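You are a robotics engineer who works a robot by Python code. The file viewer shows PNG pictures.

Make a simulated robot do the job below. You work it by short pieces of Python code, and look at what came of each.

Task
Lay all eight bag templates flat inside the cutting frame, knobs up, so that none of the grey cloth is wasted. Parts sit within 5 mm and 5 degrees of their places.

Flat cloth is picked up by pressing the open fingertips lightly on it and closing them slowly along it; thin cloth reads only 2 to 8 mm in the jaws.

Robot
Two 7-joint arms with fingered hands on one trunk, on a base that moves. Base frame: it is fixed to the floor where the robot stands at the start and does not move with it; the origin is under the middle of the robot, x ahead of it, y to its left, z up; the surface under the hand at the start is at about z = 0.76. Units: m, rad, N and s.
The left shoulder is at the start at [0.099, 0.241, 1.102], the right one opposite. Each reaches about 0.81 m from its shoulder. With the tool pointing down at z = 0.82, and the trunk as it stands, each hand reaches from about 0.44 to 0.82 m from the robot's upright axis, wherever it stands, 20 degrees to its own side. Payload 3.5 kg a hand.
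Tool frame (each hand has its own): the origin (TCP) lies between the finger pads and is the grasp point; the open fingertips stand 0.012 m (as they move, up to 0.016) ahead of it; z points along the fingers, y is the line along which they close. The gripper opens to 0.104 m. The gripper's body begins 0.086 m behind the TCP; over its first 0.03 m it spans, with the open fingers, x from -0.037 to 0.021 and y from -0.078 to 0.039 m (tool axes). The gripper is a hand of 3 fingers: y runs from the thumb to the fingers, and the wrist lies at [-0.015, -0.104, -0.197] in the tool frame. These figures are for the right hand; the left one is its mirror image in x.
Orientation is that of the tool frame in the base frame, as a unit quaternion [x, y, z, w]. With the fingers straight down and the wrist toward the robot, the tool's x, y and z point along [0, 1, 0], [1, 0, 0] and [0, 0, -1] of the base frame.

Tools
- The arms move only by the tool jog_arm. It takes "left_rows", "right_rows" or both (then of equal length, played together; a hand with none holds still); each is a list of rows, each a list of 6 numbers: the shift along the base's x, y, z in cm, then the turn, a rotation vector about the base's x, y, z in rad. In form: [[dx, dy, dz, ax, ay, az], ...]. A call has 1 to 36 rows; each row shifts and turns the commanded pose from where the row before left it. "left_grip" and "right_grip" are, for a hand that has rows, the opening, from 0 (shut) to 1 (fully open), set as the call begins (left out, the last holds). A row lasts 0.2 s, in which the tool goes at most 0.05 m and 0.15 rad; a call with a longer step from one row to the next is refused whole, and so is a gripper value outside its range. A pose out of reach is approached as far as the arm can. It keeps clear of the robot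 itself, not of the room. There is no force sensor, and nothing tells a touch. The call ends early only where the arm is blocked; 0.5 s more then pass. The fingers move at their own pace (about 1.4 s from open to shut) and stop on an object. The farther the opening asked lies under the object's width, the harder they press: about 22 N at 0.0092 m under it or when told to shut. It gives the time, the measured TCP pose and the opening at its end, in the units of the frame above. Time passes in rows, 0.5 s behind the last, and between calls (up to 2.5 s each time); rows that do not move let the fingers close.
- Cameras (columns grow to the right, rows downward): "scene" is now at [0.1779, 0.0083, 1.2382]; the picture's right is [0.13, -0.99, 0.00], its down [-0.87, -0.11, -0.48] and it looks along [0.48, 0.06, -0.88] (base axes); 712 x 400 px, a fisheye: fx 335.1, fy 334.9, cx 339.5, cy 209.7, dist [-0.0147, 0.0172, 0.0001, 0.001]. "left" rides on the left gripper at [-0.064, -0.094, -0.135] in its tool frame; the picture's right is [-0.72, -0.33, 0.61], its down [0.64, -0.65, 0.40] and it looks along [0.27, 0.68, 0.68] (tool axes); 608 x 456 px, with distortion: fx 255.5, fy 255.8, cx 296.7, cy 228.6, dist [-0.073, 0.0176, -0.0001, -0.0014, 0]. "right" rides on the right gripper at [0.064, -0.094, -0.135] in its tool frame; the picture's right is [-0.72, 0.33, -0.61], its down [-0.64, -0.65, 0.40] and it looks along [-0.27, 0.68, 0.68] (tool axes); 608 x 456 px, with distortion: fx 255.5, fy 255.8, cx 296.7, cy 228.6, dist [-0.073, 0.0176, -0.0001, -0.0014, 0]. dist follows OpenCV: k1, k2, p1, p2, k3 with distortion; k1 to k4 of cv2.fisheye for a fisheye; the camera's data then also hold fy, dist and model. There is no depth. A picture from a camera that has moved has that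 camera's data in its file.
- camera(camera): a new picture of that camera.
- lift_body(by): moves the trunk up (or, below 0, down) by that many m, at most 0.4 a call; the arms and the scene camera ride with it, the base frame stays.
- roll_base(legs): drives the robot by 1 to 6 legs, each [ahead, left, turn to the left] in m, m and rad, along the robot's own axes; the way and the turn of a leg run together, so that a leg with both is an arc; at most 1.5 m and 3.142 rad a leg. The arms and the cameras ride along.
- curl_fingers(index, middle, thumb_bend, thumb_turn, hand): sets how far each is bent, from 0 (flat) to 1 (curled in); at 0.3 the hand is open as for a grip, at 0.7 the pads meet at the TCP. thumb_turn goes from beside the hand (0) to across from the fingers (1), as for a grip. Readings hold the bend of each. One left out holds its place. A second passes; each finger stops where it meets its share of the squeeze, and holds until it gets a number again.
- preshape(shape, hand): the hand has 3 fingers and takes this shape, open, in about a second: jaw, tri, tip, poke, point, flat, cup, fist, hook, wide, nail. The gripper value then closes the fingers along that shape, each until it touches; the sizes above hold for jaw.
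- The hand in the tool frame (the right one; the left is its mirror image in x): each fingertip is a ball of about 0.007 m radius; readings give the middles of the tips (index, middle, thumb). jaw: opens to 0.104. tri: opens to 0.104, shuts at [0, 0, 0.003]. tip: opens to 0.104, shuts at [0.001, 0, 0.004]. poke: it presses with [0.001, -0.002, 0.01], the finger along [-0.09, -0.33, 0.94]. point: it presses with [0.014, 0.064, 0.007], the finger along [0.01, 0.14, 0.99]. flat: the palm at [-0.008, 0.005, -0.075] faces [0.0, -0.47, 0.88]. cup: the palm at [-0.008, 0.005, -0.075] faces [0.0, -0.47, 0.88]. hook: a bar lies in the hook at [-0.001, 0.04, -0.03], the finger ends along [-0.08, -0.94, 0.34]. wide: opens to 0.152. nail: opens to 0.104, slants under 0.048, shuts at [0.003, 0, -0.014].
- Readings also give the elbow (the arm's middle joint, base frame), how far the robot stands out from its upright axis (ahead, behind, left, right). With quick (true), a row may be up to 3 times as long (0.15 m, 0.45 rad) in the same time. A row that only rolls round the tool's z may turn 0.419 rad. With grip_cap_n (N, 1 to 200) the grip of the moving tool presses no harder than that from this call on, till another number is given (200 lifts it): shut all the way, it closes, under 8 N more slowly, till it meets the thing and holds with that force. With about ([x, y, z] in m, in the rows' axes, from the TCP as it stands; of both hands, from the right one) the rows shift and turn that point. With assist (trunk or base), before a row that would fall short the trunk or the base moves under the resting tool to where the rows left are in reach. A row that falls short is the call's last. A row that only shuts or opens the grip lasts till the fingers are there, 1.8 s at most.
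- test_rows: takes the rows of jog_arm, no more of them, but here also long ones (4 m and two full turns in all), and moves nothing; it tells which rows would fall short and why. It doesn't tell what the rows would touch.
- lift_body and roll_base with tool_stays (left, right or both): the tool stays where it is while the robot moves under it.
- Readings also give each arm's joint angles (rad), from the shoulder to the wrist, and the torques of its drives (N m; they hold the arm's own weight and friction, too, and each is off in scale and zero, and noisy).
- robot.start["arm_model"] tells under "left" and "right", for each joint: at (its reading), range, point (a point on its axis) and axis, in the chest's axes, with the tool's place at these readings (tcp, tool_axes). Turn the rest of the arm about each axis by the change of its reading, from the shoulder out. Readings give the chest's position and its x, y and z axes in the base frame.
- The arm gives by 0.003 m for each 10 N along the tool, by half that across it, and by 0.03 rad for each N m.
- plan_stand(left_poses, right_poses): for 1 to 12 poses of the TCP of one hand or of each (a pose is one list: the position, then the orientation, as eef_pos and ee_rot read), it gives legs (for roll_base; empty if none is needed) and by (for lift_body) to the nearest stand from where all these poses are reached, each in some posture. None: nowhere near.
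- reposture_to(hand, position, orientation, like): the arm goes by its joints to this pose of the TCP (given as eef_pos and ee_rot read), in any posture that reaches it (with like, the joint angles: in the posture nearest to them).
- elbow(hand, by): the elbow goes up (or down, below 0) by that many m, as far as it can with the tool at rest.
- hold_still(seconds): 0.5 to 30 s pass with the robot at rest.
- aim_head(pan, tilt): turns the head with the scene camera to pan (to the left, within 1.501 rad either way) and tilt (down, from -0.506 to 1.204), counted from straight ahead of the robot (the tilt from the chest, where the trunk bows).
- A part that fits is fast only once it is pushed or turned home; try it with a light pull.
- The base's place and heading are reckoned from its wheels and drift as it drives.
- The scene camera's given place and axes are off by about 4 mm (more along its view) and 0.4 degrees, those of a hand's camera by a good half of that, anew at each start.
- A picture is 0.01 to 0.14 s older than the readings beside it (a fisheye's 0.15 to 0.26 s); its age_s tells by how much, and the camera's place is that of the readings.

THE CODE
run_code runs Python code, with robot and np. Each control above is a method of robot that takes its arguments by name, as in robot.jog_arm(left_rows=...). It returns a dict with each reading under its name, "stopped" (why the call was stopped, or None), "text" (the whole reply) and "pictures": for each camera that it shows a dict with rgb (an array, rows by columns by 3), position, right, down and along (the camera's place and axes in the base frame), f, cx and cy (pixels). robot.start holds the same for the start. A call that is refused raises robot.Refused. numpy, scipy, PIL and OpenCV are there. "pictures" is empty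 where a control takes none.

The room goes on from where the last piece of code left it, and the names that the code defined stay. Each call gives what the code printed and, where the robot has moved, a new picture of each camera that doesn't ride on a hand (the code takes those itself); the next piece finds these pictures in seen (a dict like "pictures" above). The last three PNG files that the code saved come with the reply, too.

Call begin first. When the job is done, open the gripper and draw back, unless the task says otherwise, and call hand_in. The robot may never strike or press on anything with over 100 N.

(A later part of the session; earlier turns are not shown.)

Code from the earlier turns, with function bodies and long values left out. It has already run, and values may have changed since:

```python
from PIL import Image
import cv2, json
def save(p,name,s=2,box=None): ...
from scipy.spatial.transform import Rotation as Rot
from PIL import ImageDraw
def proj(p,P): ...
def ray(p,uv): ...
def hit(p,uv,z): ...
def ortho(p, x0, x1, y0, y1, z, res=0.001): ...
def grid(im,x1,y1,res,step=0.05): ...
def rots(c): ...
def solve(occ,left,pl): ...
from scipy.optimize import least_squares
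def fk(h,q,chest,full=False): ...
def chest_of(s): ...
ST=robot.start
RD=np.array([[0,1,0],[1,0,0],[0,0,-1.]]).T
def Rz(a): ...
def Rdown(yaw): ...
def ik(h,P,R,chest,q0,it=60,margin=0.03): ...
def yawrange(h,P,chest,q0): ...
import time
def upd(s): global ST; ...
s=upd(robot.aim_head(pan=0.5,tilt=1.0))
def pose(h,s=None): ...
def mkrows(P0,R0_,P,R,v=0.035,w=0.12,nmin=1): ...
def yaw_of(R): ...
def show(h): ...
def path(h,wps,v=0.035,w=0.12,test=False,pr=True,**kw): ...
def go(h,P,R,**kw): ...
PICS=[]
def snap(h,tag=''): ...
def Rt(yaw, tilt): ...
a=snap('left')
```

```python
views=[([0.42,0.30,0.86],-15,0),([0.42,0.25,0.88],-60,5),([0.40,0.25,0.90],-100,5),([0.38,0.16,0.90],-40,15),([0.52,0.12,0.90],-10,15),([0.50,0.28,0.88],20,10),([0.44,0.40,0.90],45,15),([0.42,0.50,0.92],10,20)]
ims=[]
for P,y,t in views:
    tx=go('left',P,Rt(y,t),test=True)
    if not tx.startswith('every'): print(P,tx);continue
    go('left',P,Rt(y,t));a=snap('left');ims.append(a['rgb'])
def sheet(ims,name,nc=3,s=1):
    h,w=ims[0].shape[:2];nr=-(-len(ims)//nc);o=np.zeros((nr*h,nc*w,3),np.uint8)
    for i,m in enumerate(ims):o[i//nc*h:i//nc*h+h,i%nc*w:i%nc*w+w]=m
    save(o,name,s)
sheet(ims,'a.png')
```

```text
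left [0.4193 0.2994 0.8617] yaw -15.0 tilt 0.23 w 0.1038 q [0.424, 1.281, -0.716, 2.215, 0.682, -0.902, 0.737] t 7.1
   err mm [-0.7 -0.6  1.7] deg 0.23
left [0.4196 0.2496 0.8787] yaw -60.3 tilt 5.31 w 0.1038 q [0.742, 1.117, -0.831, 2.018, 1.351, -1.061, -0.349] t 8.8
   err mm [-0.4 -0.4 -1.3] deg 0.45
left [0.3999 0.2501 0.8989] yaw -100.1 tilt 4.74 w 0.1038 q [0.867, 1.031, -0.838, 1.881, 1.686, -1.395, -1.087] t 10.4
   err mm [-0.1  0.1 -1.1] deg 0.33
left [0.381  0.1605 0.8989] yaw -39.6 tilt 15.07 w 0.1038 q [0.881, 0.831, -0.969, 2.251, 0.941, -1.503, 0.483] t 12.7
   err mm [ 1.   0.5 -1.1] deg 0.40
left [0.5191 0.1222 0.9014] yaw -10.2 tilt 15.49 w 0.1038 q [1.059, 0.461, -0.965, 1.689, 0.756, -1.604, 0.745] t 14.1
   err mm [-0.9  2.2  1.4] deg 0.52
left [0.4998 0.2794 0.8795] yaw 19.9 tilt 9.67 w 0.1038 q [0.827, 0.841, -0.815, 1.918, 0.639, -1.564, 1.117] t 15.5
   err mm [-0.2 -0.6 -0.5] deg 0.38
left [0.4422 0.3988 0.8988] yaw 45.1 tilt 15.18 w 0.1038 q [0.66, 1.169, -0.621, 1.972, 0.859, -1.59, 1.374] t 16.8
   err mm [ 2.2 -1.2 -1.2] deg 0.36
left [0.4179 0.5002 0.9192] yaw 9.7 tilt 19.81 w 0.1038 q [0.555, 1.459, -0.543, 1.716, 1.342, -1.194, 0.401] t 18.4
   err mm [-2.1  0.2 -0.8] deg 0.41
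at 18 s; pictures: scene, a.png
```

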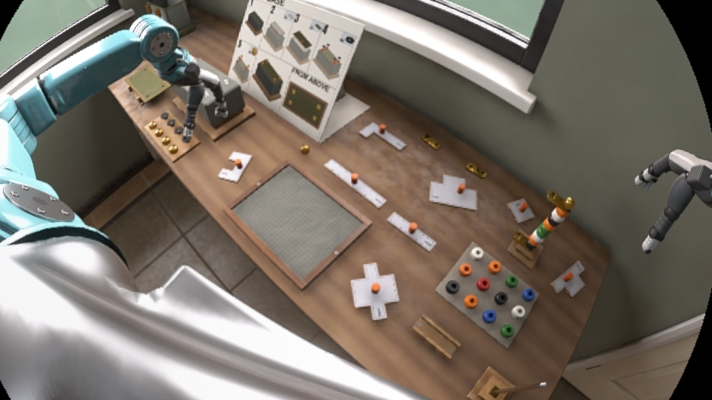

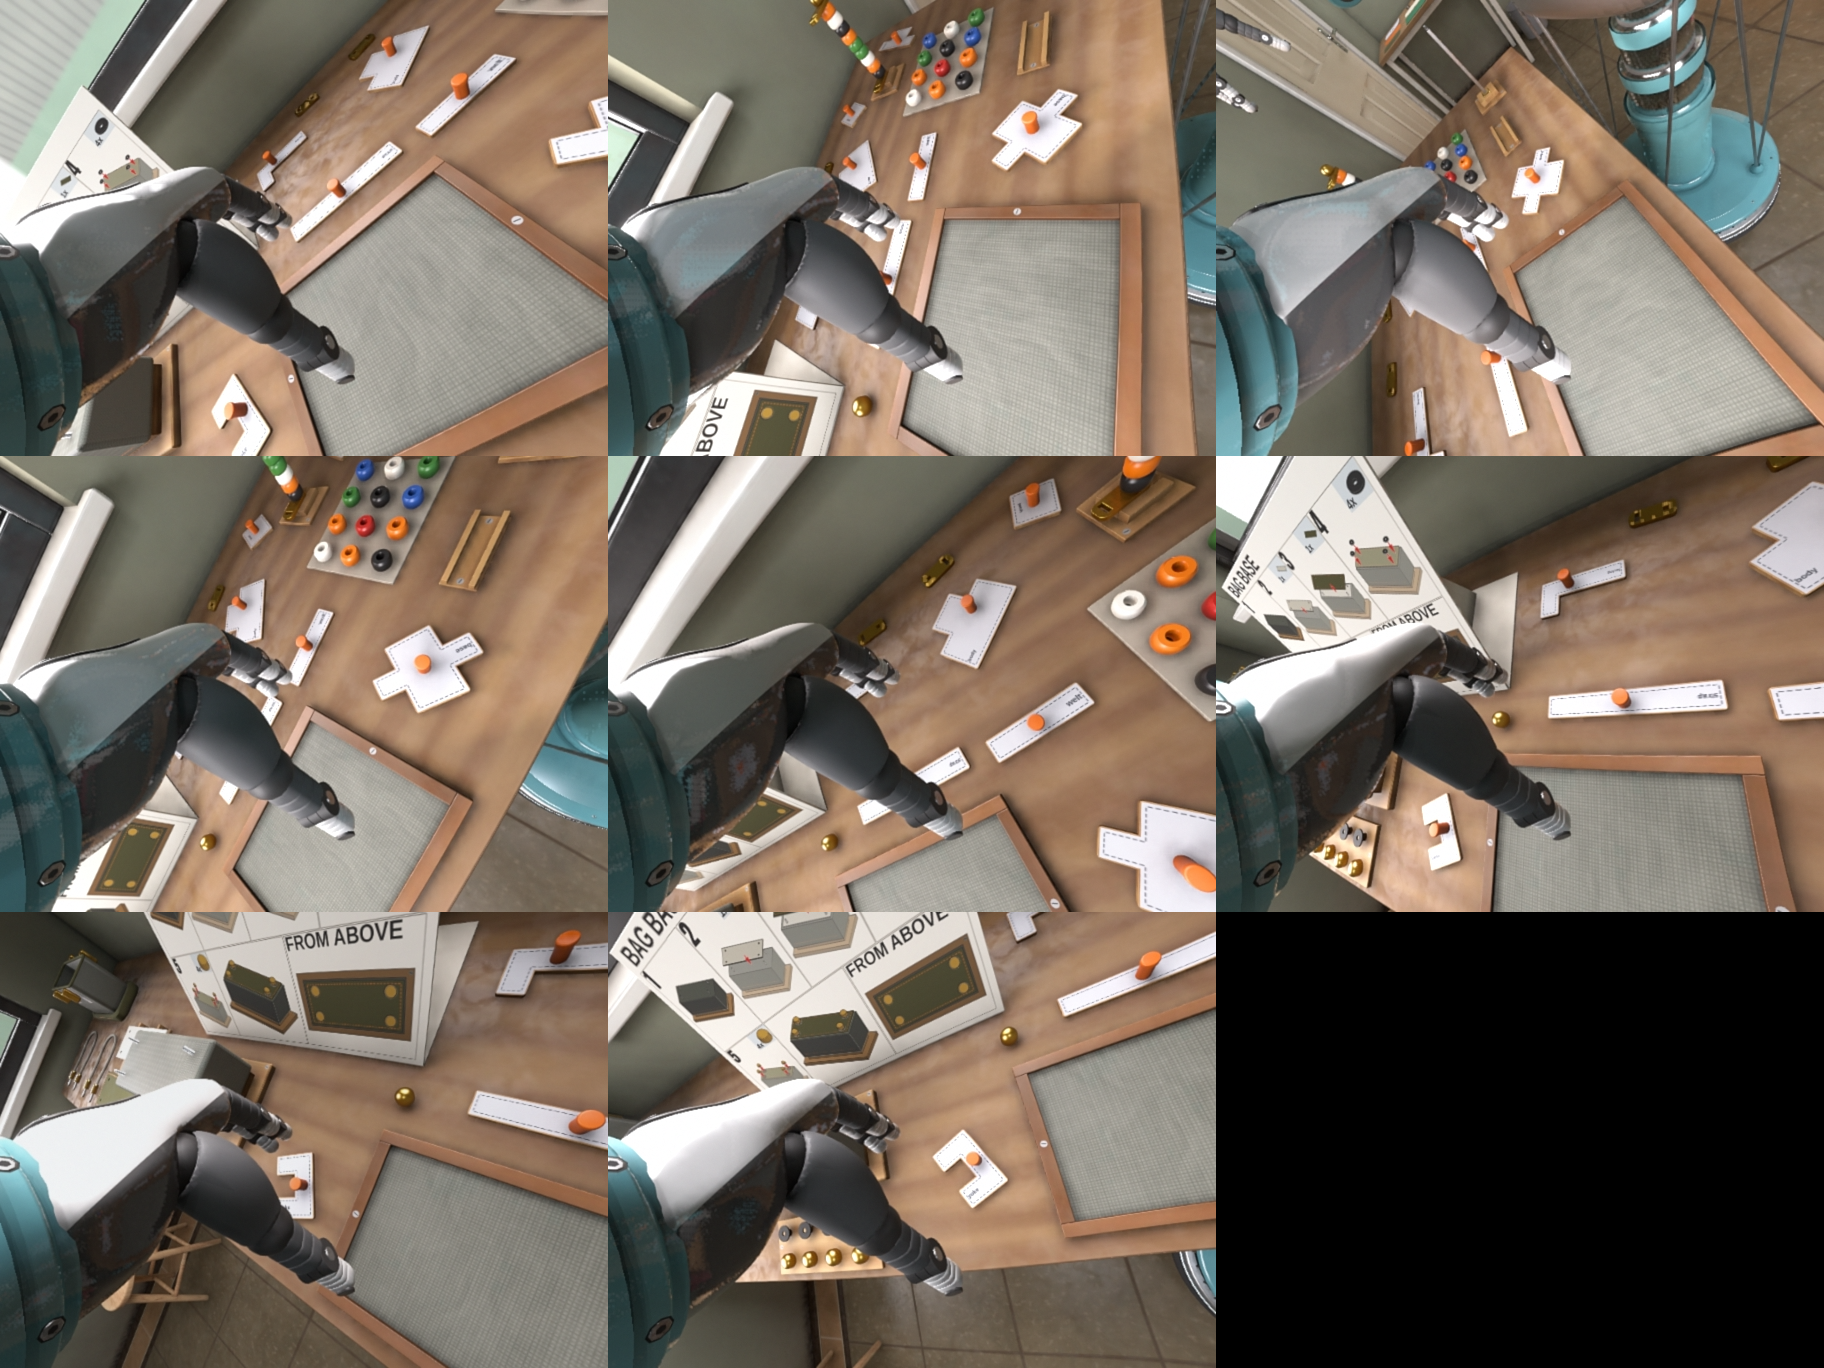

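```python
from scipy.ndimage import map_coordinates, gaussian_filter1d
POLY={'strap':[(0,0),(6,0),(6,1),(0,1)],'welt':[(0,0),(4,0),(4,1),(0,1)],
'L':[(0,0),(1,0),(1,1),(4,1),(4,2),(0,2)],
'body':[(0,0),(4,0),(4,2),(3,2),(3,3),(1,3),(1,2),(0,2)],
'sq':[(0,0),(2,0),(2,2),(0,2)],
'T':[(0,0),(4,0),(4,1),(3,1),(3,2),(1,2),(1,1),(0,1)],
'U':[(0,0),(3,0),(3,2),(2,2),(2,1),(1,1),(1,2),(0,2)],
'X':[(1,0),(2,0),(2,1),(3,1),(3,3),(2,3),(2,4),(1,4),(1,3),(0,3),(0,1),(1,1)]}
G=dict(c=0.028,g=0.001,zt=0.763,W=0.226,H=0.170,fw=0.014,zf=0.768)
def lpoly(n,G=None):
    G=G or globals()['G']
    v=np.array(POLY[n],float);v=(v-v.max(0)/2)*G['c']
    e=np.roll(v,-1,0)-v;e/=np.linalg.norm(e,axis=1)[:,None];nin=np.c_[-e[:,1],e[:,0]]
    v=v+G['g']*(nin+np.roll(nin,1,0))
    return np.c_[v[:,1],-v[:,0],np.zeros(len(v))]   # base-like axes: x=up, y=left
def rect(W,H): return np.array([[-H/2,W/2,0],[-H/2,-W/2,0],[H/2,-W/2,0],[H/2,W/2,0]])
def rz(th):
    c,s=np.cos(np.radians(th)),np.sin(np.radians(th));return np.array([[c,-s,0],[s,c,0],[0,0,1]])
def place(v,ps,z): return v@rz(ps[2]).T+[ps[0],ps[1],z]
PP={'strap':[0.536,0.219,-15],'welt':[0.483,0.057,-13],'L':[0.700,0.219,-15],'body':[0.626,0.012,15],'sq':[0.659,-0.158,45],'T':[0.539,-0.320,-126],'U':[0.447,0.483,100],'X':[0.335,0.068,34]}
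FR=[0.401,0.283,-15]
CAL={'left':np.zeros(6),'right':np.zeros(6),'scene':np.zeros(6)}
def camc(p,cal=None,dv=None):
    cal=CAL[p['cam']] if cal is None else cal
    if dv is not None: cal=cal+dv
    R=np.c_[p['right'],p['down'],p['along']];u,_,vt=np.linalg.svd(R);R=u@vt
    q=dict(p);q['position']=p['position']+R@cal[:3];R2=R@cv2.Rodrigues(np.array(cal[3:],float))[0]
    q['right'],q['down'],q['along']=R2.T;return q
def drawpoly(d,p,V,s,col,off=(0,0)):
    pts=np.concatenate([np.linspace(V[i],V[(i+1)%len(V)],12) for i in range(len(V))]);uv=(proj(p,pts)+0.5-off)*s-0.5
    for i in range(len(uv)-1):
        if np.isfinite(uv[i:i+2]).all() and np.abs(uv[i:i+2]).max()<5000: d.line([tuple(uv[i]),tuple(uv[i+1])],fill=col)
def overlay(p,name=None,s=2,dv=None,extra=[],box=None,names=None):
    im=Image.fromarray(p['rgb']);off=(0,0)
    if box: im=im.crop(box);off=box[:2]
    im=im.resize((int(im.width*s),int(im.height*s)),Image.BICUBIC);d=ImageDraw.Draw(im);q=camc(p,dv=dv)
    for n in (PP if names is None else names): drawpoly(d,q,place(lpoly(n),PP[n],G['zt']),s,(0,255,0),off)
    drawpoly(d,q,place(rect(G['W'],G['H']),FR,G['zf']),s,(0,255,255),off);drawpoly(d,q,place(rect(G['W']+2*G['fw'],G['H']+2*G['fw']),FR,G['zf']),s,(0,255,255),off)
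    for V,c in extra: drawpoly(d,q,V,s,c,off)
    if name: im.save(name)
    return np.array(im)
overlay(PICS[0],'a.png',2.5);overlay(PICS[3],'b.png',2.5);overlay(PICS[9],'c.png',2.5);
```

```text
at 18 s; pictures: a.png, b.png, c.png
```

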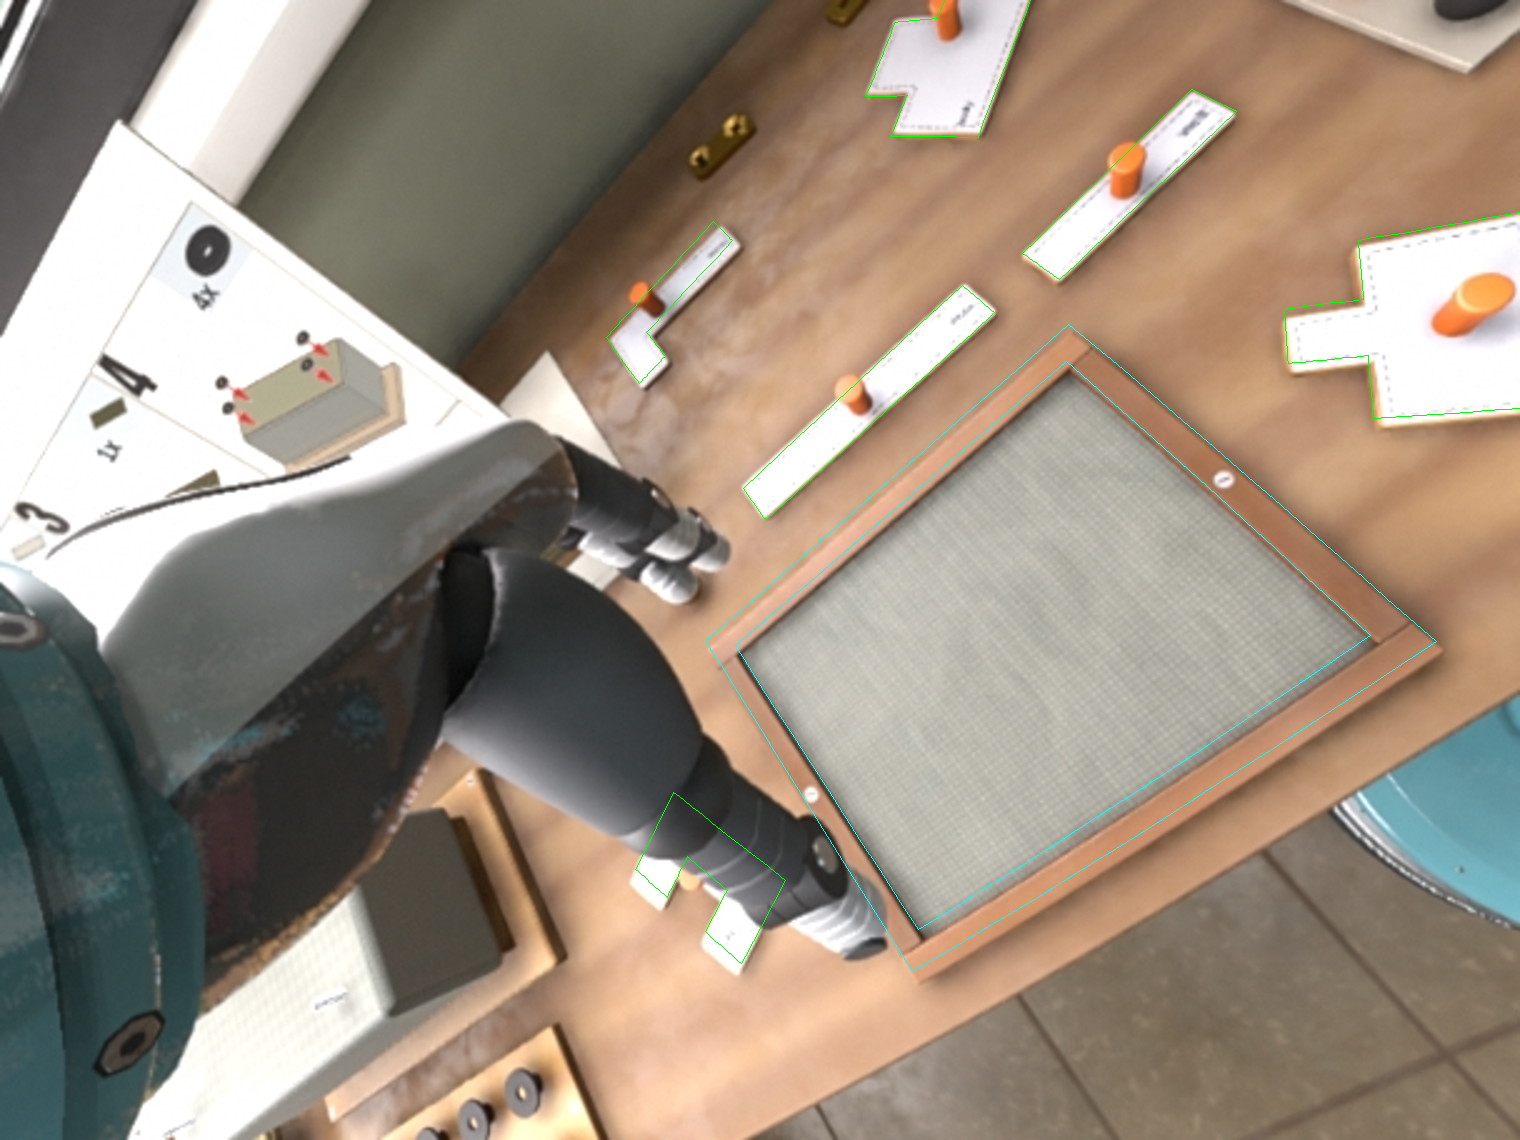

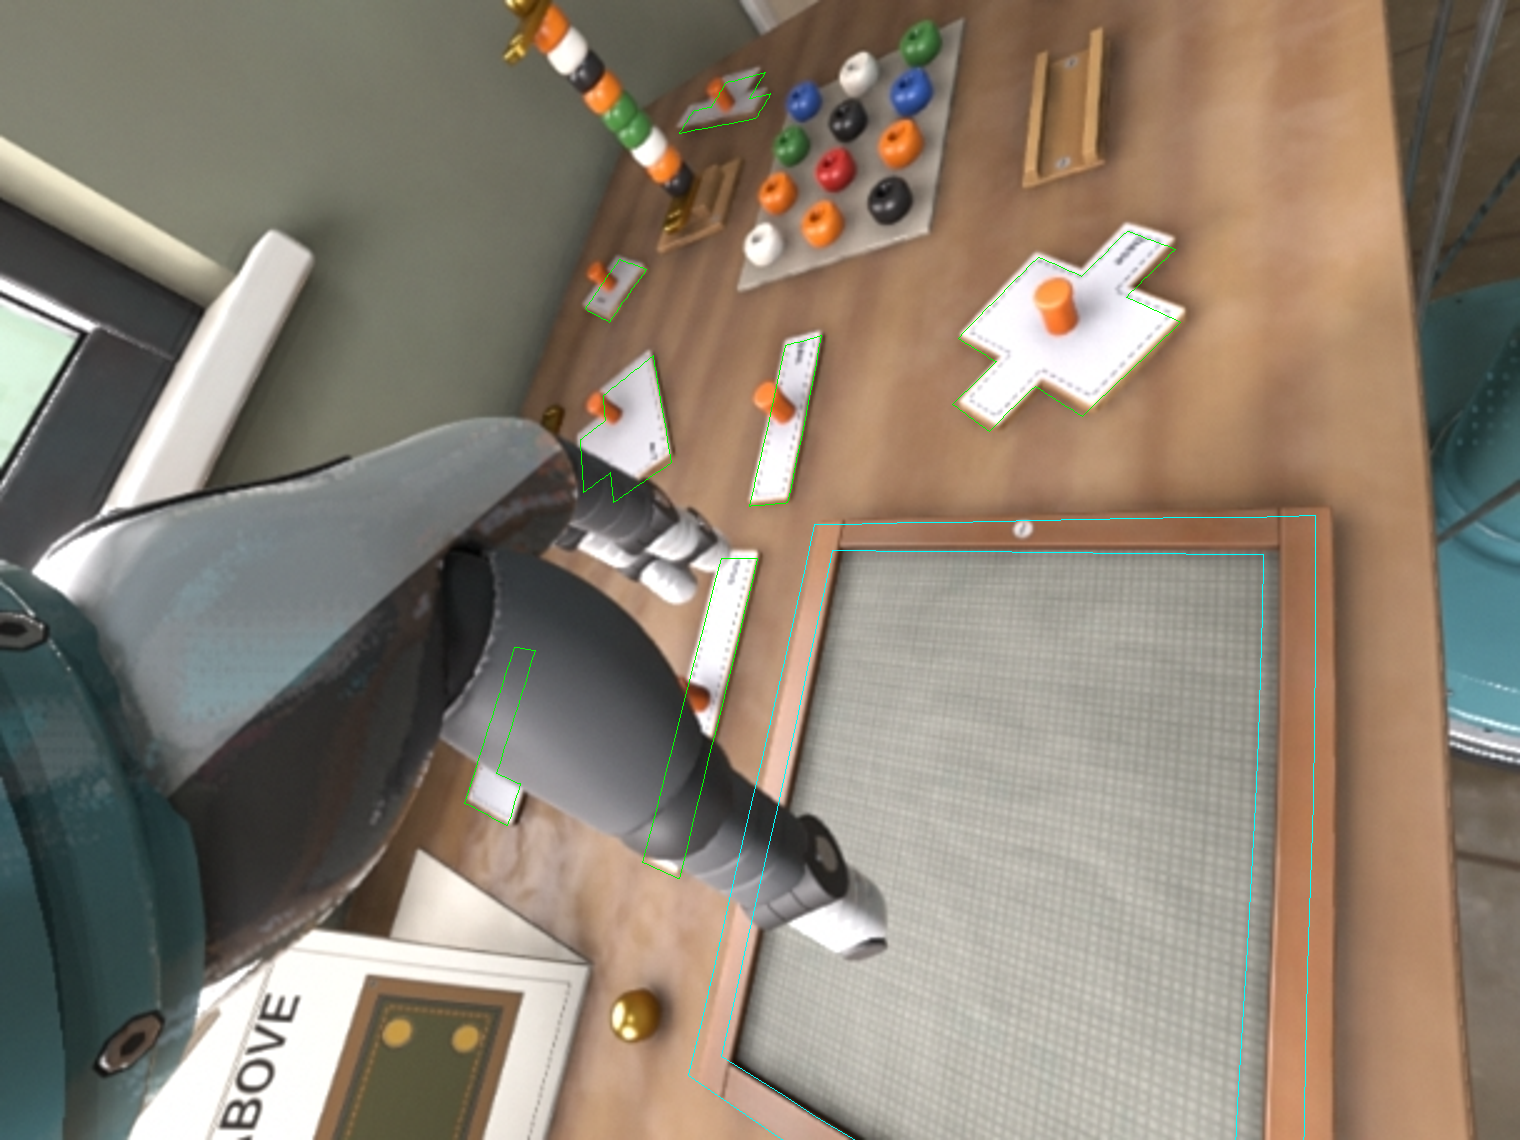

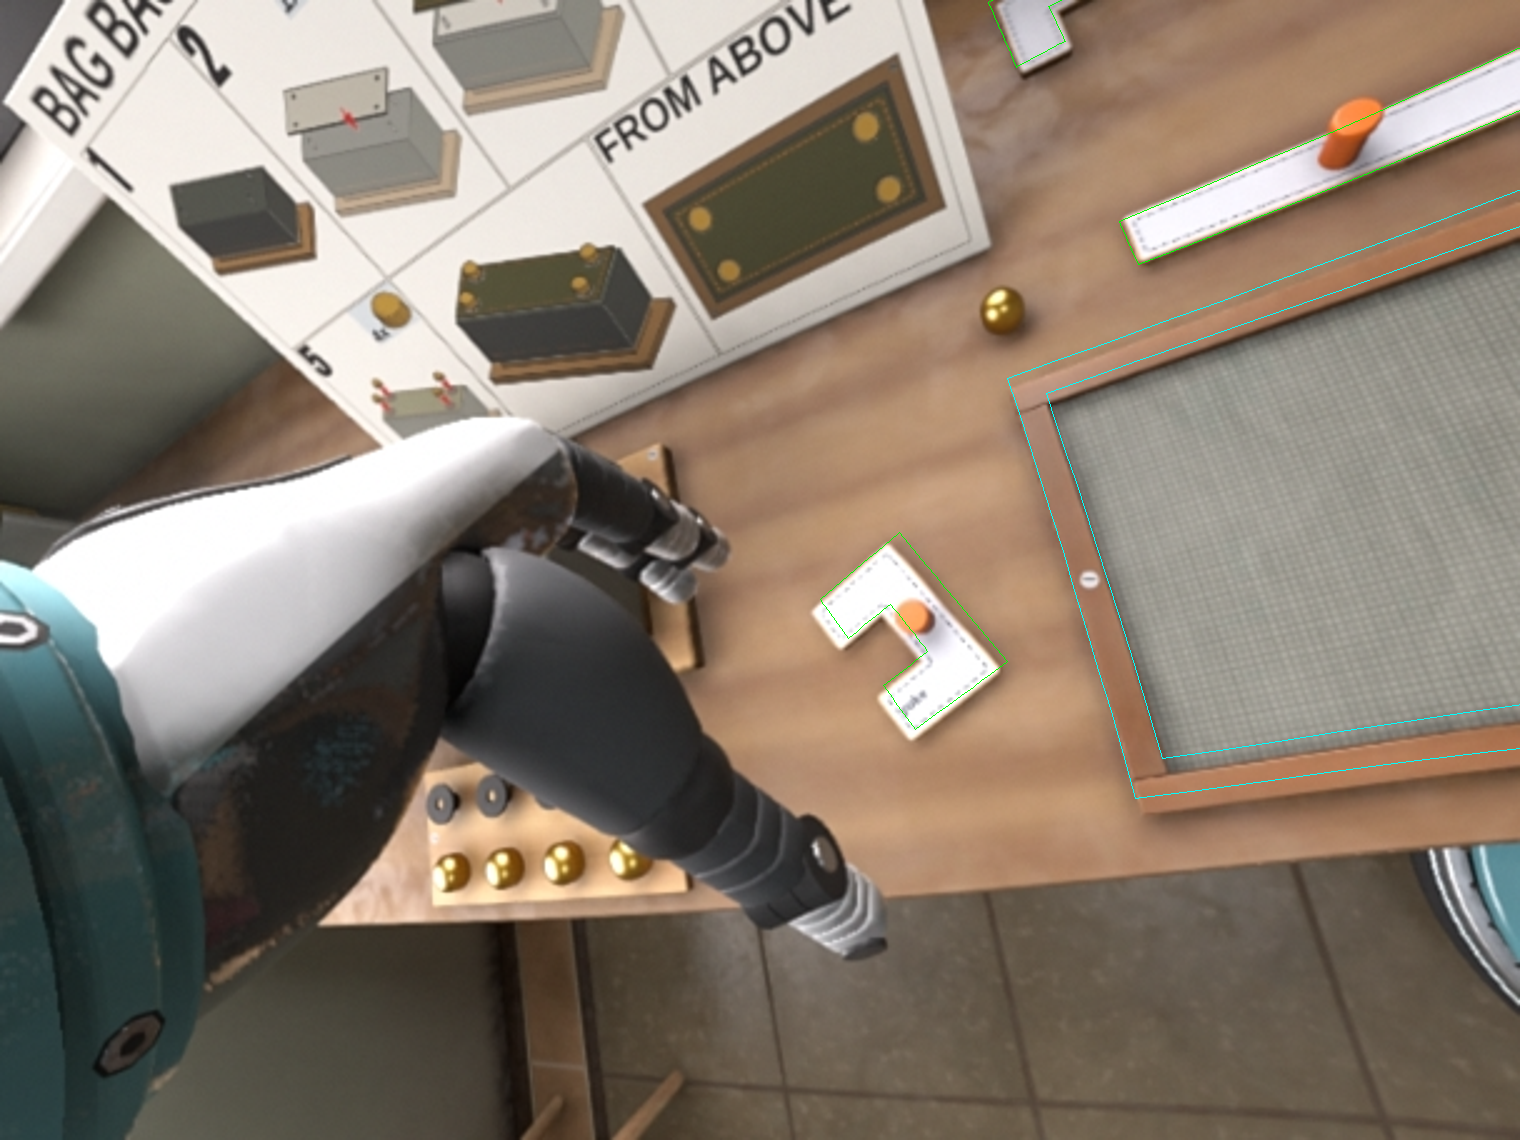

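```python
def samples(V,step=0.004,skip=0.003):
    idx=[];ts=[]
    for i in range(len(V)):
        L=np.linalg.norm(V[(i+1)%len(V)]-V[i]);n=max(2,int((L-2*skip)/step)+1)
        for t in np.linspace(skip/L,1-skip/L,n): idx.append(i);ts.append(t)
    return np.array(idx),np.array(ts)
def at(V,idx,ts): return V[idx]*(1-ts[:,None])+V[(idx+1)%len(V)]*ts[:,None]
def handmask(p):
    m=np.zeros(p['rgb'].shape[:2],np.uint8)
    if p['cam']=='scene': return m
    if p.get('mask') is not None: return p['mask']
    pts=np.array([(0,218),(30,196),(150,170),(215,162),(232,170),(275,195),(298,218),(296,234),(280,246),(258,244),(232,226),(226,226),(262,252),(290,292),(335,322),(345,342),(362,368),(358,388),(335,390),(298,374),(250,342),(178,302),(140,365),(85,405),(60,456),(0,456)])
    if p['cam']=='right': pts=pts.copy();pts[:,0]=593-pts[:,0];pts[pts[:,0]==593,0]=608
    cv2.fillPoly(m,[pts.astype(np.int32)],1);return m
def profiles(p,q,V,idx,ts,rng):
    X=at(V,idx,ts);E=V[(idx+1)%len(V)]-V[idx];E/=np.linalg.norm(E,axis=1)[:,None]
    N=np.c_[E[:,1],-E[:,0],0*E[:,0]]
    uv=proj(q,X);tn=proj(q,X+E*1e-3)-uv;tn/=np.linalg.norm(tn,axis=1)[:,None];nn=np.c_[tn[:,1],-tn[:,0]]
    o=proj(q,X+N*1e-3)-uv;sc=(o*nn).sum(1);nn*=np.sign(sc)[:,None];sc=np.abs(sc)
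    H_,W_=p['rgb'].shape[:2];ok=np.isfinite(uv).all(1)&np.isfinite(nn).all(1);uv=np.nan_to_num(uv,nan=-50);nn=np.nan_to_num(nn);tn=np.nan_to_num(tn)
    ok&=(uv[:,0]>6)&(uv[:,0]<W_-7)&(uv[:,1]>6)&(uv[:,1]<H_-7)
    m=handmask(p);ok&=m[np.clip(uv[:,1].astype(int),0,H_-1),np.clip(uv[:,0].astype(int),0,W_-1)]==0
    s=np.arange(-rng-4,rng+4.01,0.25);im=p['rgb'].astype(np.float32);pr=0
    for t in(-1,0,1):
        c=uv[:,None]+nn[:,None]*s[None,:,None]+tn[:,None]*t
        pr=pr+cv2.remap(im,c[...,0].astype(np.float32),c[...,1].astype(np.float32),cv2.INTER_CUBIC,borderMode=cv2.BORDER_REPLICATE)/3
    facing=((q['position']-X)*N).sum(1)
    return uv,nn,ok,s,pr,sc,facing
def edges_piece(p,q,V,rng=5,step=0.004):
    idx,ts=samples(V,step);uv,nn,ok,s,pr,sc,fc=profiles(p,q,V,idx,ts,rng)
    B=pr[...,2];g=-gaussian_filter1d(B,2,axis=1,order=1)*4
    sat=(pr[...,0]-pr[...,2])/(pr[...,0]+10);out=[]
    for i in np.where(ok)[0]:
        best=None
        for j in range(16,len(s)-16):
            if g[i,j]>8 and g[i,j]>=g[i,j-1] and g[i,j]>g[i,j+1]:
                ins=B[i,j-12:j-3].max();ous=B[i,j+5:j+15].max()
                if sat[i,j-14:j-4].min()>0.12 or ins<110 or ous>0.8*ins or (pr[i,j+5:j+15,0].max()>235 and sat[i,j+5:j+15].max()>0.55 and fc[i]<0): continue
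                scr=ins-ous
                if best is None or scr>best[0]: best=(scr,j)
        if best:
            j=best[1];d=0.5*(g[i,j-1]-g[i,j+1])/(g[i,j-1]-2*g[i,j]+g[i,j+1]);out.append((idx[i],ts[i],*(uv[i]+nn[i]*(s[j]+0.25*d)),*nn[i]))
    return np.array(out).reshape(-1,6)
def edges_frame(p,q,V,rng=6):
    idx,ts=samples(V,0.006,0.008);uv,nn,ok,s,pr,sc,fc=profiles(p,q,V,idx,ts,rng)
    F=pr[...,0]-pr[...,1]*0.9  # redness, going outward from cloth to frame top it rises
    Rr=pr[...,0];out=[]
    g=gaussian_filter1d(F,2,axis=1,order=1)*4;g2=gaussian_filter1d(Rr,2,axis=1,order=1)*4
    for i in np.where(ok)[0]:
        gg=g2[i] if fc[i]<-0.02 else g[i]
        j=16+np.argmax(gg[16:-16])
        if gg[j]<4 or j in(16,len(s)-17) or F[i,j+6:j+14].mean()<35: continue
        d=0.5*(gg[j-1]-gg[j+1])/(gg[j-1]-2*gg[j]+gg[j+1]);out.append((idx[i],ts[i],*(uv[i]+nn[i]*(s[j]+0.25*d)),*nn[i]))
    return np.array(out).reshape(-1,6)
def eres(q,V,E): return np.nan_to_num(((proj(q,at(V,E[:,0].astype(int),E[:,1]))-E[:,2:4])*E[:,4:6]).sum(1),nan=10)
DV={}
def bundle(pics,names,rngs=(9,5,3,2),freeG=('c','g','zt','W','H','zf'),cams=('left',),useframe=True,sv=(0.0007,0.002)):
    global FR
    for rng in rngs:
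        obs=[]
        for k,p in enumerate(pics):
            q=camc(p,dv=DV.get(p['id']))
            for n in names:
                if np.linalg.norm(q['position'][:2]-PP[n][:2])>0.48: continue
                E=edges_piece(p,q,place(lpoly(n),PP[n],G['zt']),rng)
                if len(E)>5: obs.append((k,n,E))
            if useframe:
                E=edges_frame(p,q,place(rect(G['W'],G['H']),FR,G['zf']),rng)
                if len(E)>5: obs.append((k,'F',E))
        x0=np.r_[np.concatenate([CAL[c] for c in cams]),[G[k] for k in freeG],FR,np.ravel([PP[n] for n in names]),np.ravel([DV.get(p['id'],np.zeros(6)) for p in pics])]
        def unp(x):
            i=6*len(cams);cal={c:x[6*j:6*j+6] for j,c in enumerate(cams)};g=dict(G);g.update(zip(freeG,x[i:i+len(freeG)]));i+=len(freeG);fr=x[i:i+3];i+=3
            pp={n:x[i+3*j:i+3*j+3] for j,n in enumerate(names)};i+=3*len(names);return cal,g,fr,pp,x[i:].reshape(-1,6)
        def f(x):
            cal,g,fr,pp,dv=unp(x);qs=[camc(p,cal.get(p['cam']),dv[k]) for k,p in enumerate(pics)]
            Vs={n:place(lpoly(n,g),pp[n],g['zt']) for n in names};Vs['F']=place(rect(g['W'],g['H']),fr,g['zf'])
            r=np.concatenate([eres(qs[k],Vs[n],E) for k,n,E in obs])
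            sc=0.5 if rng<4 else 1.5
            r=np.sign(r)*np.sqrt(np.log1p((r/sc)**2))*sc
            return np.r_[r,(dv/np.repeat(sv,3)).ravel()*1.0,np.concatenate([cal[c]/np.repeat([0.003,0.006],3) for c in cams]),1e-6*(x-x0)]
        sol=least_squares(f,x0,x_scale='jac',max_nfev=12)
        cal,g,fr,pp,dv=unp(sol.x);CAL.update(cal);G.update(g);FR=list(fr);PP.update({n:list(v) for n,v in pp.items()})
        for k,p in enumerate(pics):DV[p['id']]=dv[k]
        print(rng,len(sol.fun),'rms',np.sqrt(np.mean(sol.fun**2)))
    print('CAL',{c:np.round(CAL[c]*1000,2) for c in cams});print({k:round(float(v),5) for k,v in G.items()});print('FR',np.round(FR,4));print({n:np.round(PP[n],4).tolist() for n in names});print(np.round(dv*1000,1))
t0=time.time()
bundle(PICS,['strap','welt','L','body','sq','U','X'])
print(time.time()-t0)
overlay(PICS[0],'a.png',2.5,DV[0]);overlay(PICS[3],'b.png',2.5,DV[3]);overlay(PICS[9],'c.png',2.5,DV[9]);
```

```text
9 3375 rms 0.47064216512779194
5 3340 rms 0.2413957250097221
3 3335 rms 0.18387324325464993
2 3333 rms 0.1812315892951938
CAL {'left': array([ 0.82,  0.71, -0.09, -1.64,  4.35, -0.62])}
{'c': 0.02795, 'g': 0.00101, 'zt': 0.76658, 'W': 0.22564, 'H': 0.16979, 'fw': 0.014, 'zf': 0.77123}
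FR [  0.3942   0.2841 -14.5662]
{'strap': [0.5322, 0.2177, -15.4415], 'welt': [0.4795, 0.0584, -13.1528], 'L': [0.6865, 0.2198, -16.6449], 'body': [0.6224, 0.0111, 16.1336], 'sq': [0.6552, -0.1557, 45.5537], 'U': [0.4417, 0.4868, 101.8683], 'X': [0.3313, 0.0689, 36.7472]}
[[-0.1 -0.3 -0.5  1.2  1.8 -2.1]
 [-0.8  0.5 -0.8 -0.1 -2.   1. ]
 [ 1.2  0.1 -0.6 -0.9  1.6  0.3]
 [-0.6  0.2 -0.3  0.4 -0.4 -0. ]
 [-0.1 -0.5  1.   1.  -0.2  0.5]
 [ 0.2  0.7  0.1 -0.7  0.3  0.9]
 [-0.1  0.2  0.3 -0.6 -0.1 -0.2]
 [-0.1 -0.4  0.1 -0.8 -0.6  0.8]
 [ 0.2 -0.5  0.5  0.1 -0.2 -1.3]
 [ 0.2  0.   0.2  0.3  0.2  0.1]]
60.40264534950256
at 18 s; pictures: a.png, b.png, c.png
```

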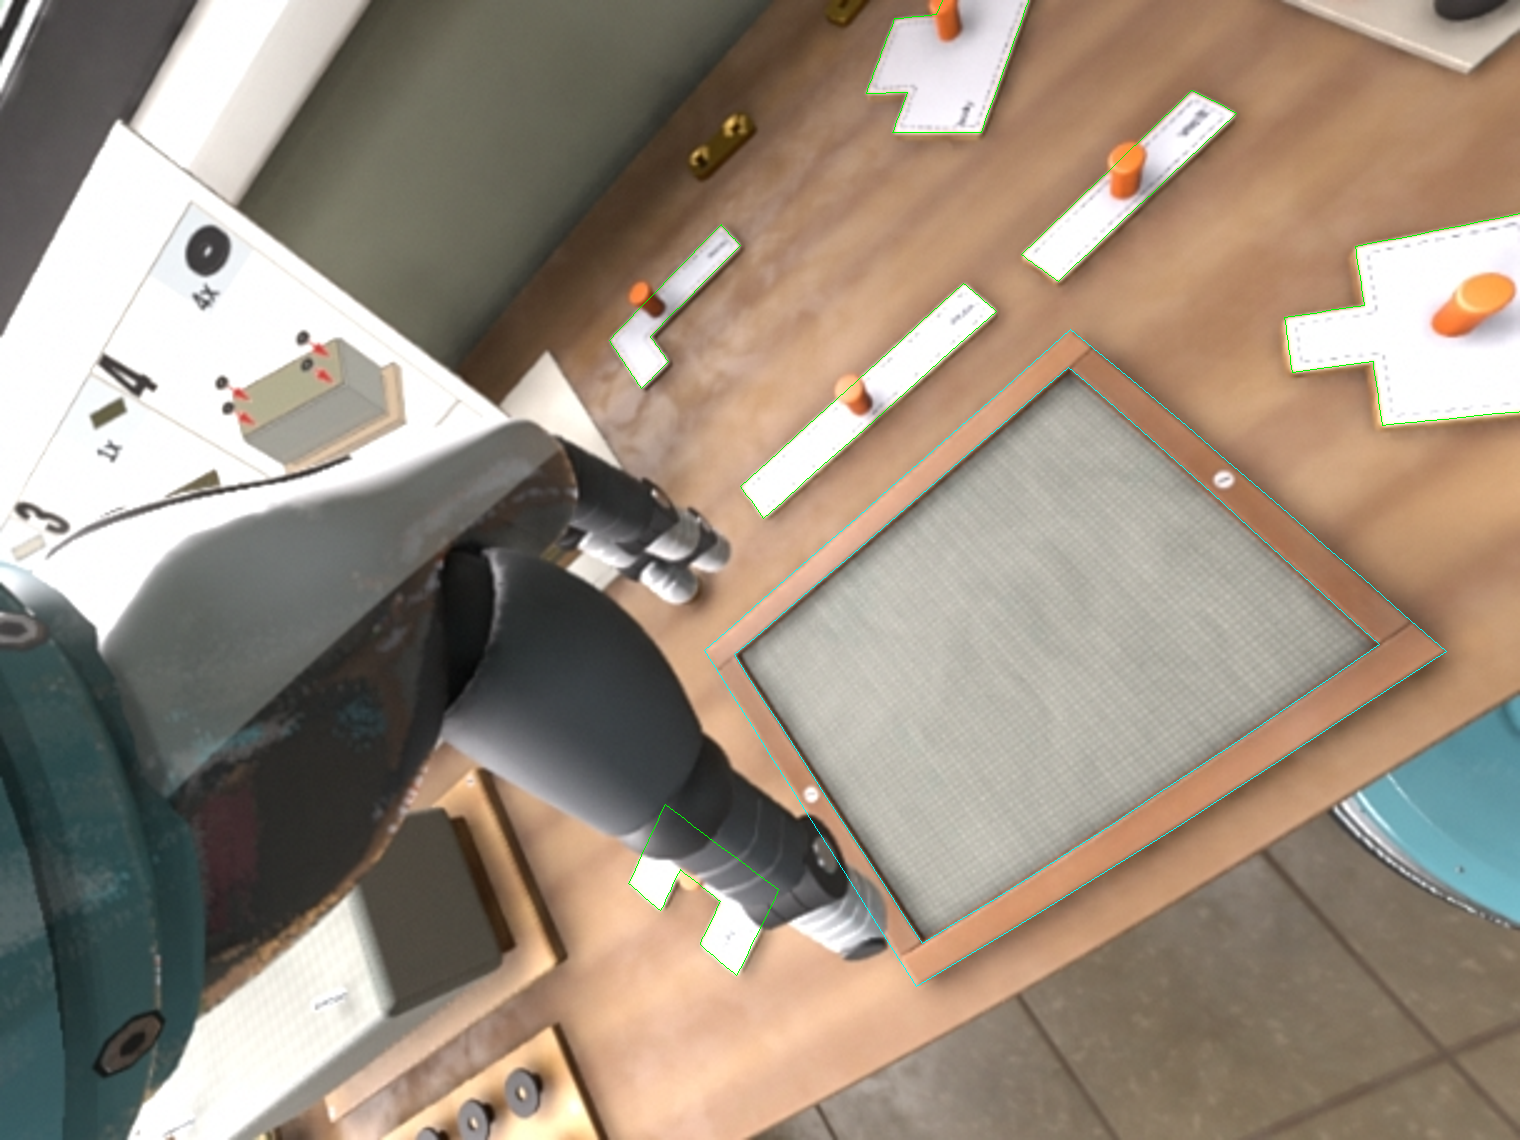

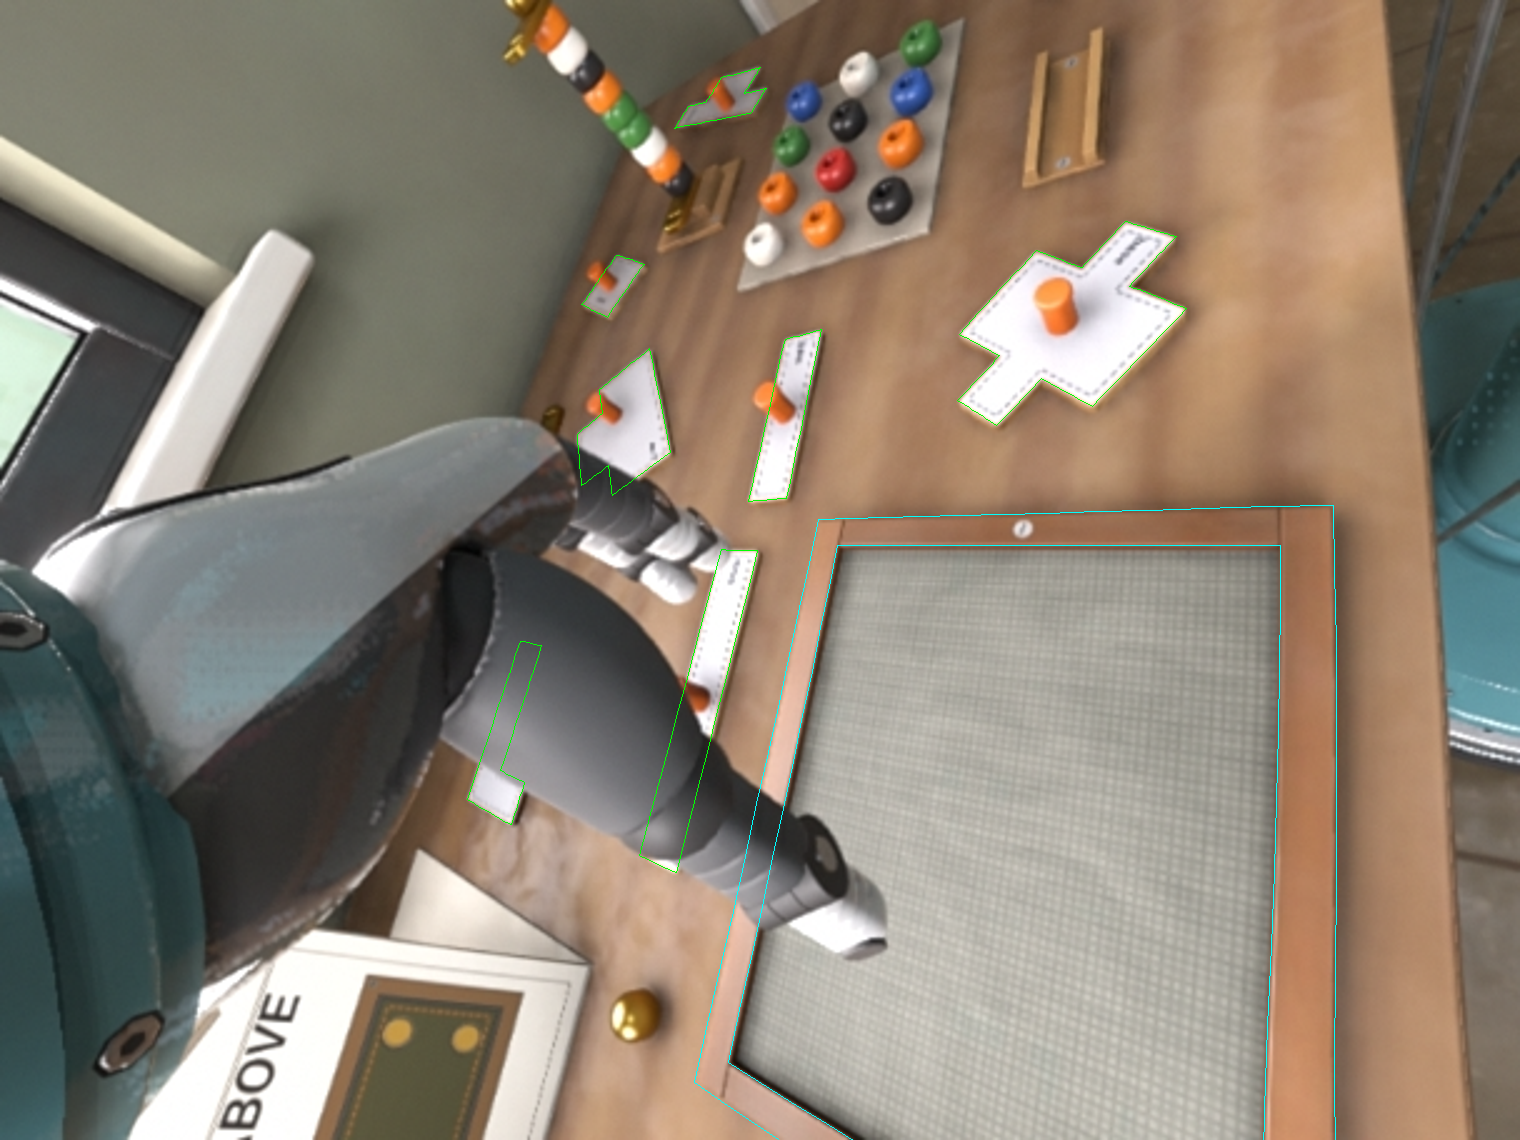

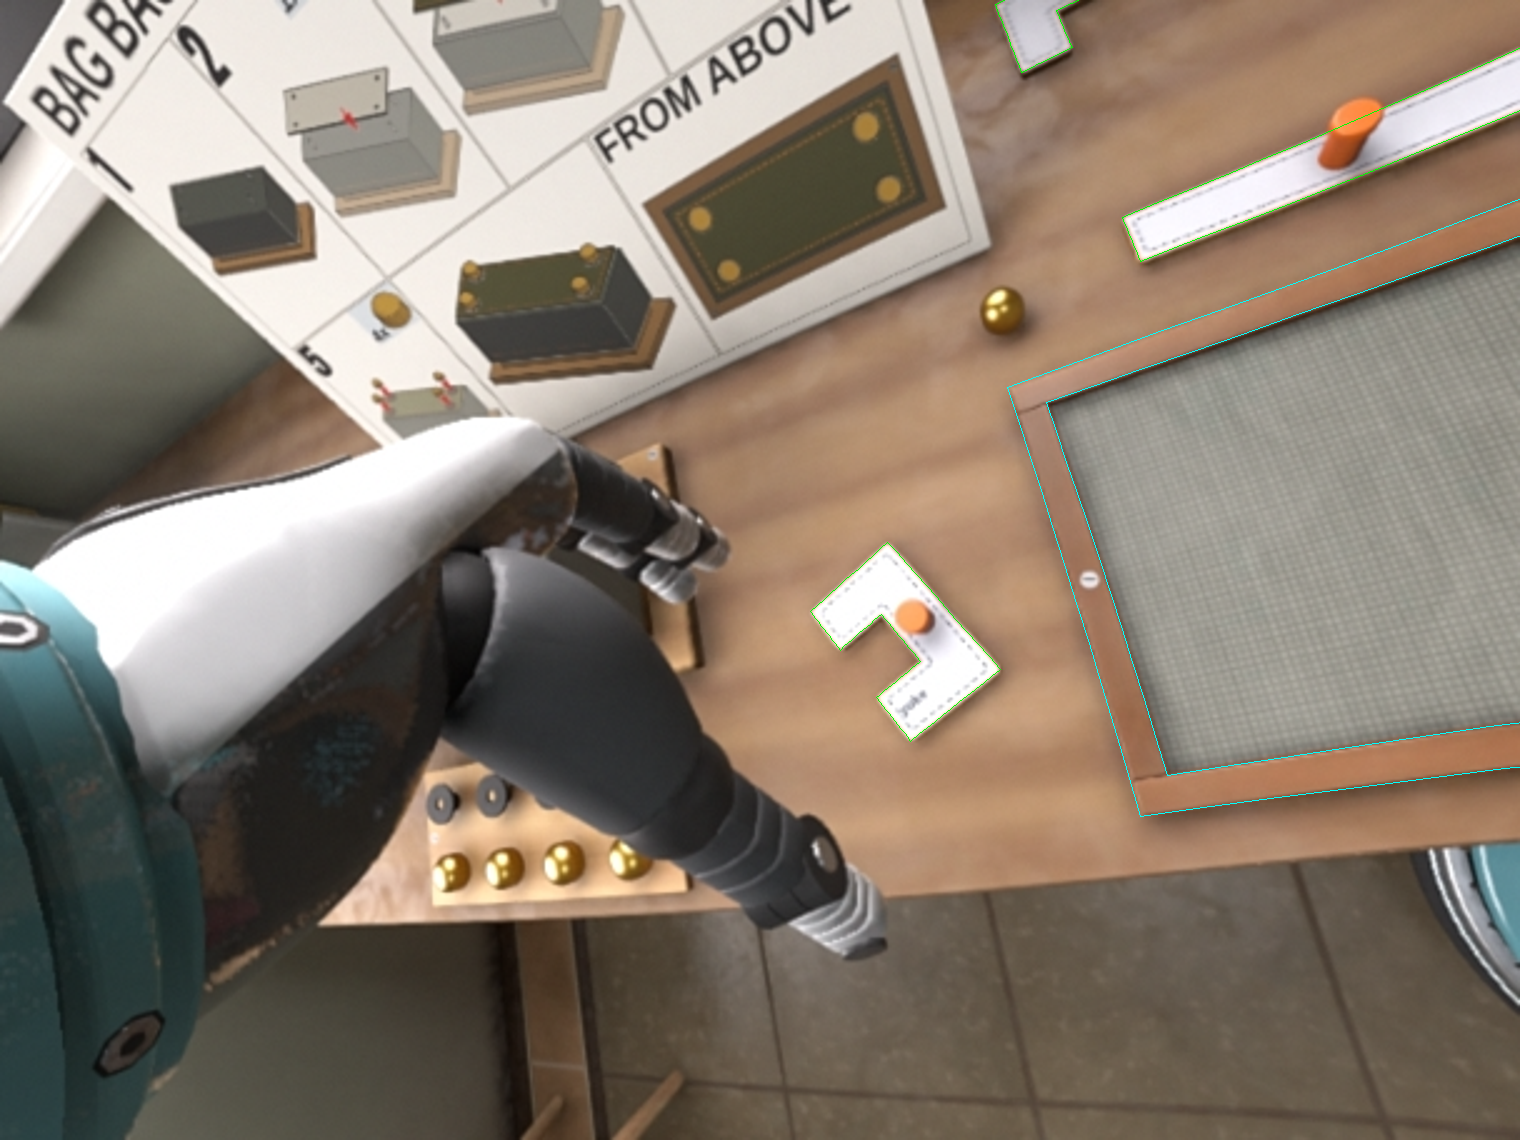

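```python
KN={'strap':[0,0],'welt':[0,0],'L':[0.014,0.014],'body':[0,-0.014],'sq':[0,0],'T':[-0.014,0.014],'U':[-0.014,0],'X':[0,0]}  # in local (x up, y left)
def knobxy(n,ps=None):
    ps=PP[n] if ps is None else ps
    return (rz(ps[2])@np.r_[KN[n],0])[:2]+ps[:2]
KG=dict(r0=0.0065,r1=0.0075,h=0.025)
def circ(c,r,z,n=24): a=np.linspace(0,2*np.pi,n,endpoint=False);return np.c_[c[0]+r*np.cos(a),c[1]+r*np.sin(a),np.full(n,z)]
def knobcrop(p,n,s=8,w=32):
    q=camc(p,dv=DV.get(p['id']));c=knobxy(n);uv=proj(q,np.r_[c,G['zt']+0.012])
    if not np.isfinite(uv).all() or not(10<uv[0]<598 and 10<uv[1]<446) or handmask(p)[int(uv[1]),int(uv[0])]: return None
    b=(int(uv[0])-w,int(uv[1])-w,int(uv[0])+w,int(uv[1])+w)
    return overlay(p,None,s,DV.get(p['id']),[(circ(c,KG['r0'],G['zt']),(0,0,255)),(circ(c,KG['r1'],G['zt']+KG['h']),(0,0,255))],b)
def kshow(lst,name):
    sheet([knobcrop(PICS[k],n,6) for k,n in lst],name,5)
kshow([(0,'X'),(3,'X'),(5,'X'),(6,'X'),(0,'welt'),(2,'welt'),(6,'welt'),(1,'strap'),(9,'strap'),(7,'L'),(8,'L'),(6,'body'),(0,'body'),(6,'sq'),(3,'T'),(9,'U'),(8,'U'),(7,'U'),(2,'U'),(5,'body')],'a.png')
```

```text
Traceback (most recent call last):
  File "code11", line 15, in <module>
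    kshow([(0,'X'),(3,'X'),(5,'X'),(6,'X'),(0,'welt'),(2,'welt'),(6,'welt'),(1,'strap'),(9,'strap'),(7,'L'),(8,'L'),(6,'body'),(0,'body'),(6,'sq'),(3,'T'),(9,'U'),(8,'U'),(7,'U'),(2,'U'),(5,'body')],'a.png')
    ~~~~~^^^^^^^^^^^^^^^^^^^^^^^^^^^^^^^^^^^^^^^^^^^^^^^^^^^^^^^^^^^^^^^^^^^^^^^^^^^^^^^^^^^^^^^^^^^^^^^^^^^^^^^^^^^^^^^^^^^^^^^^^^^^^^^^^^^^^^^^^^^^^^^^^^^^^^^^^^^^^^^^^^^^^^^^^^^^^^^^^^^^^^^^^^^^^^^^^^^^^^
  File "code11", line 14, in kshow
    sheet([knobcrop(PICS[k],n,6) for k,n in lst],name,5)
    ~~~~~^^^^^^^^^^^^^^^^^^^^^^^^^^^^^^^^^^^^^^^^^^^^^^^
  File "code8", line 10, in sheet
    for i,m in enumerate(ims):o[i//nc*h:i//nc*h+h,i%nc*w:i%nc*w+w]=m
                              ~^^^^^^^^^^^^^^^^^^^^^^^^^^^^^^^^^^^
TypeError: int() argument must be a string, a bytes-like object or a real number, not 'NoneType'
at 18 s; pictures: none, as the robot has not moved
```

```python
def kshow(lst,name):
    sheet([x for x in [knobcrop(PICS[k],n,6) for k,n in lst] if x is not None],name,5)
KL=[(0,'X'),(3,'X'),(5,'X'),(6,'X'),(0,'welt'),(2,'welt'),(6,'welt'),(1,'strap'),(9,'strap'),(7,'L'),(8,'L'),(6,'body'),(0,'body'),(6,'sq'),(3,'T'),(9,'U'),(8,'U'),(7,'U'),(2,'U'),(5,'body')]
kshow(KL,'a.png')
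```

```text
at 18 s; pictures: a.png
```

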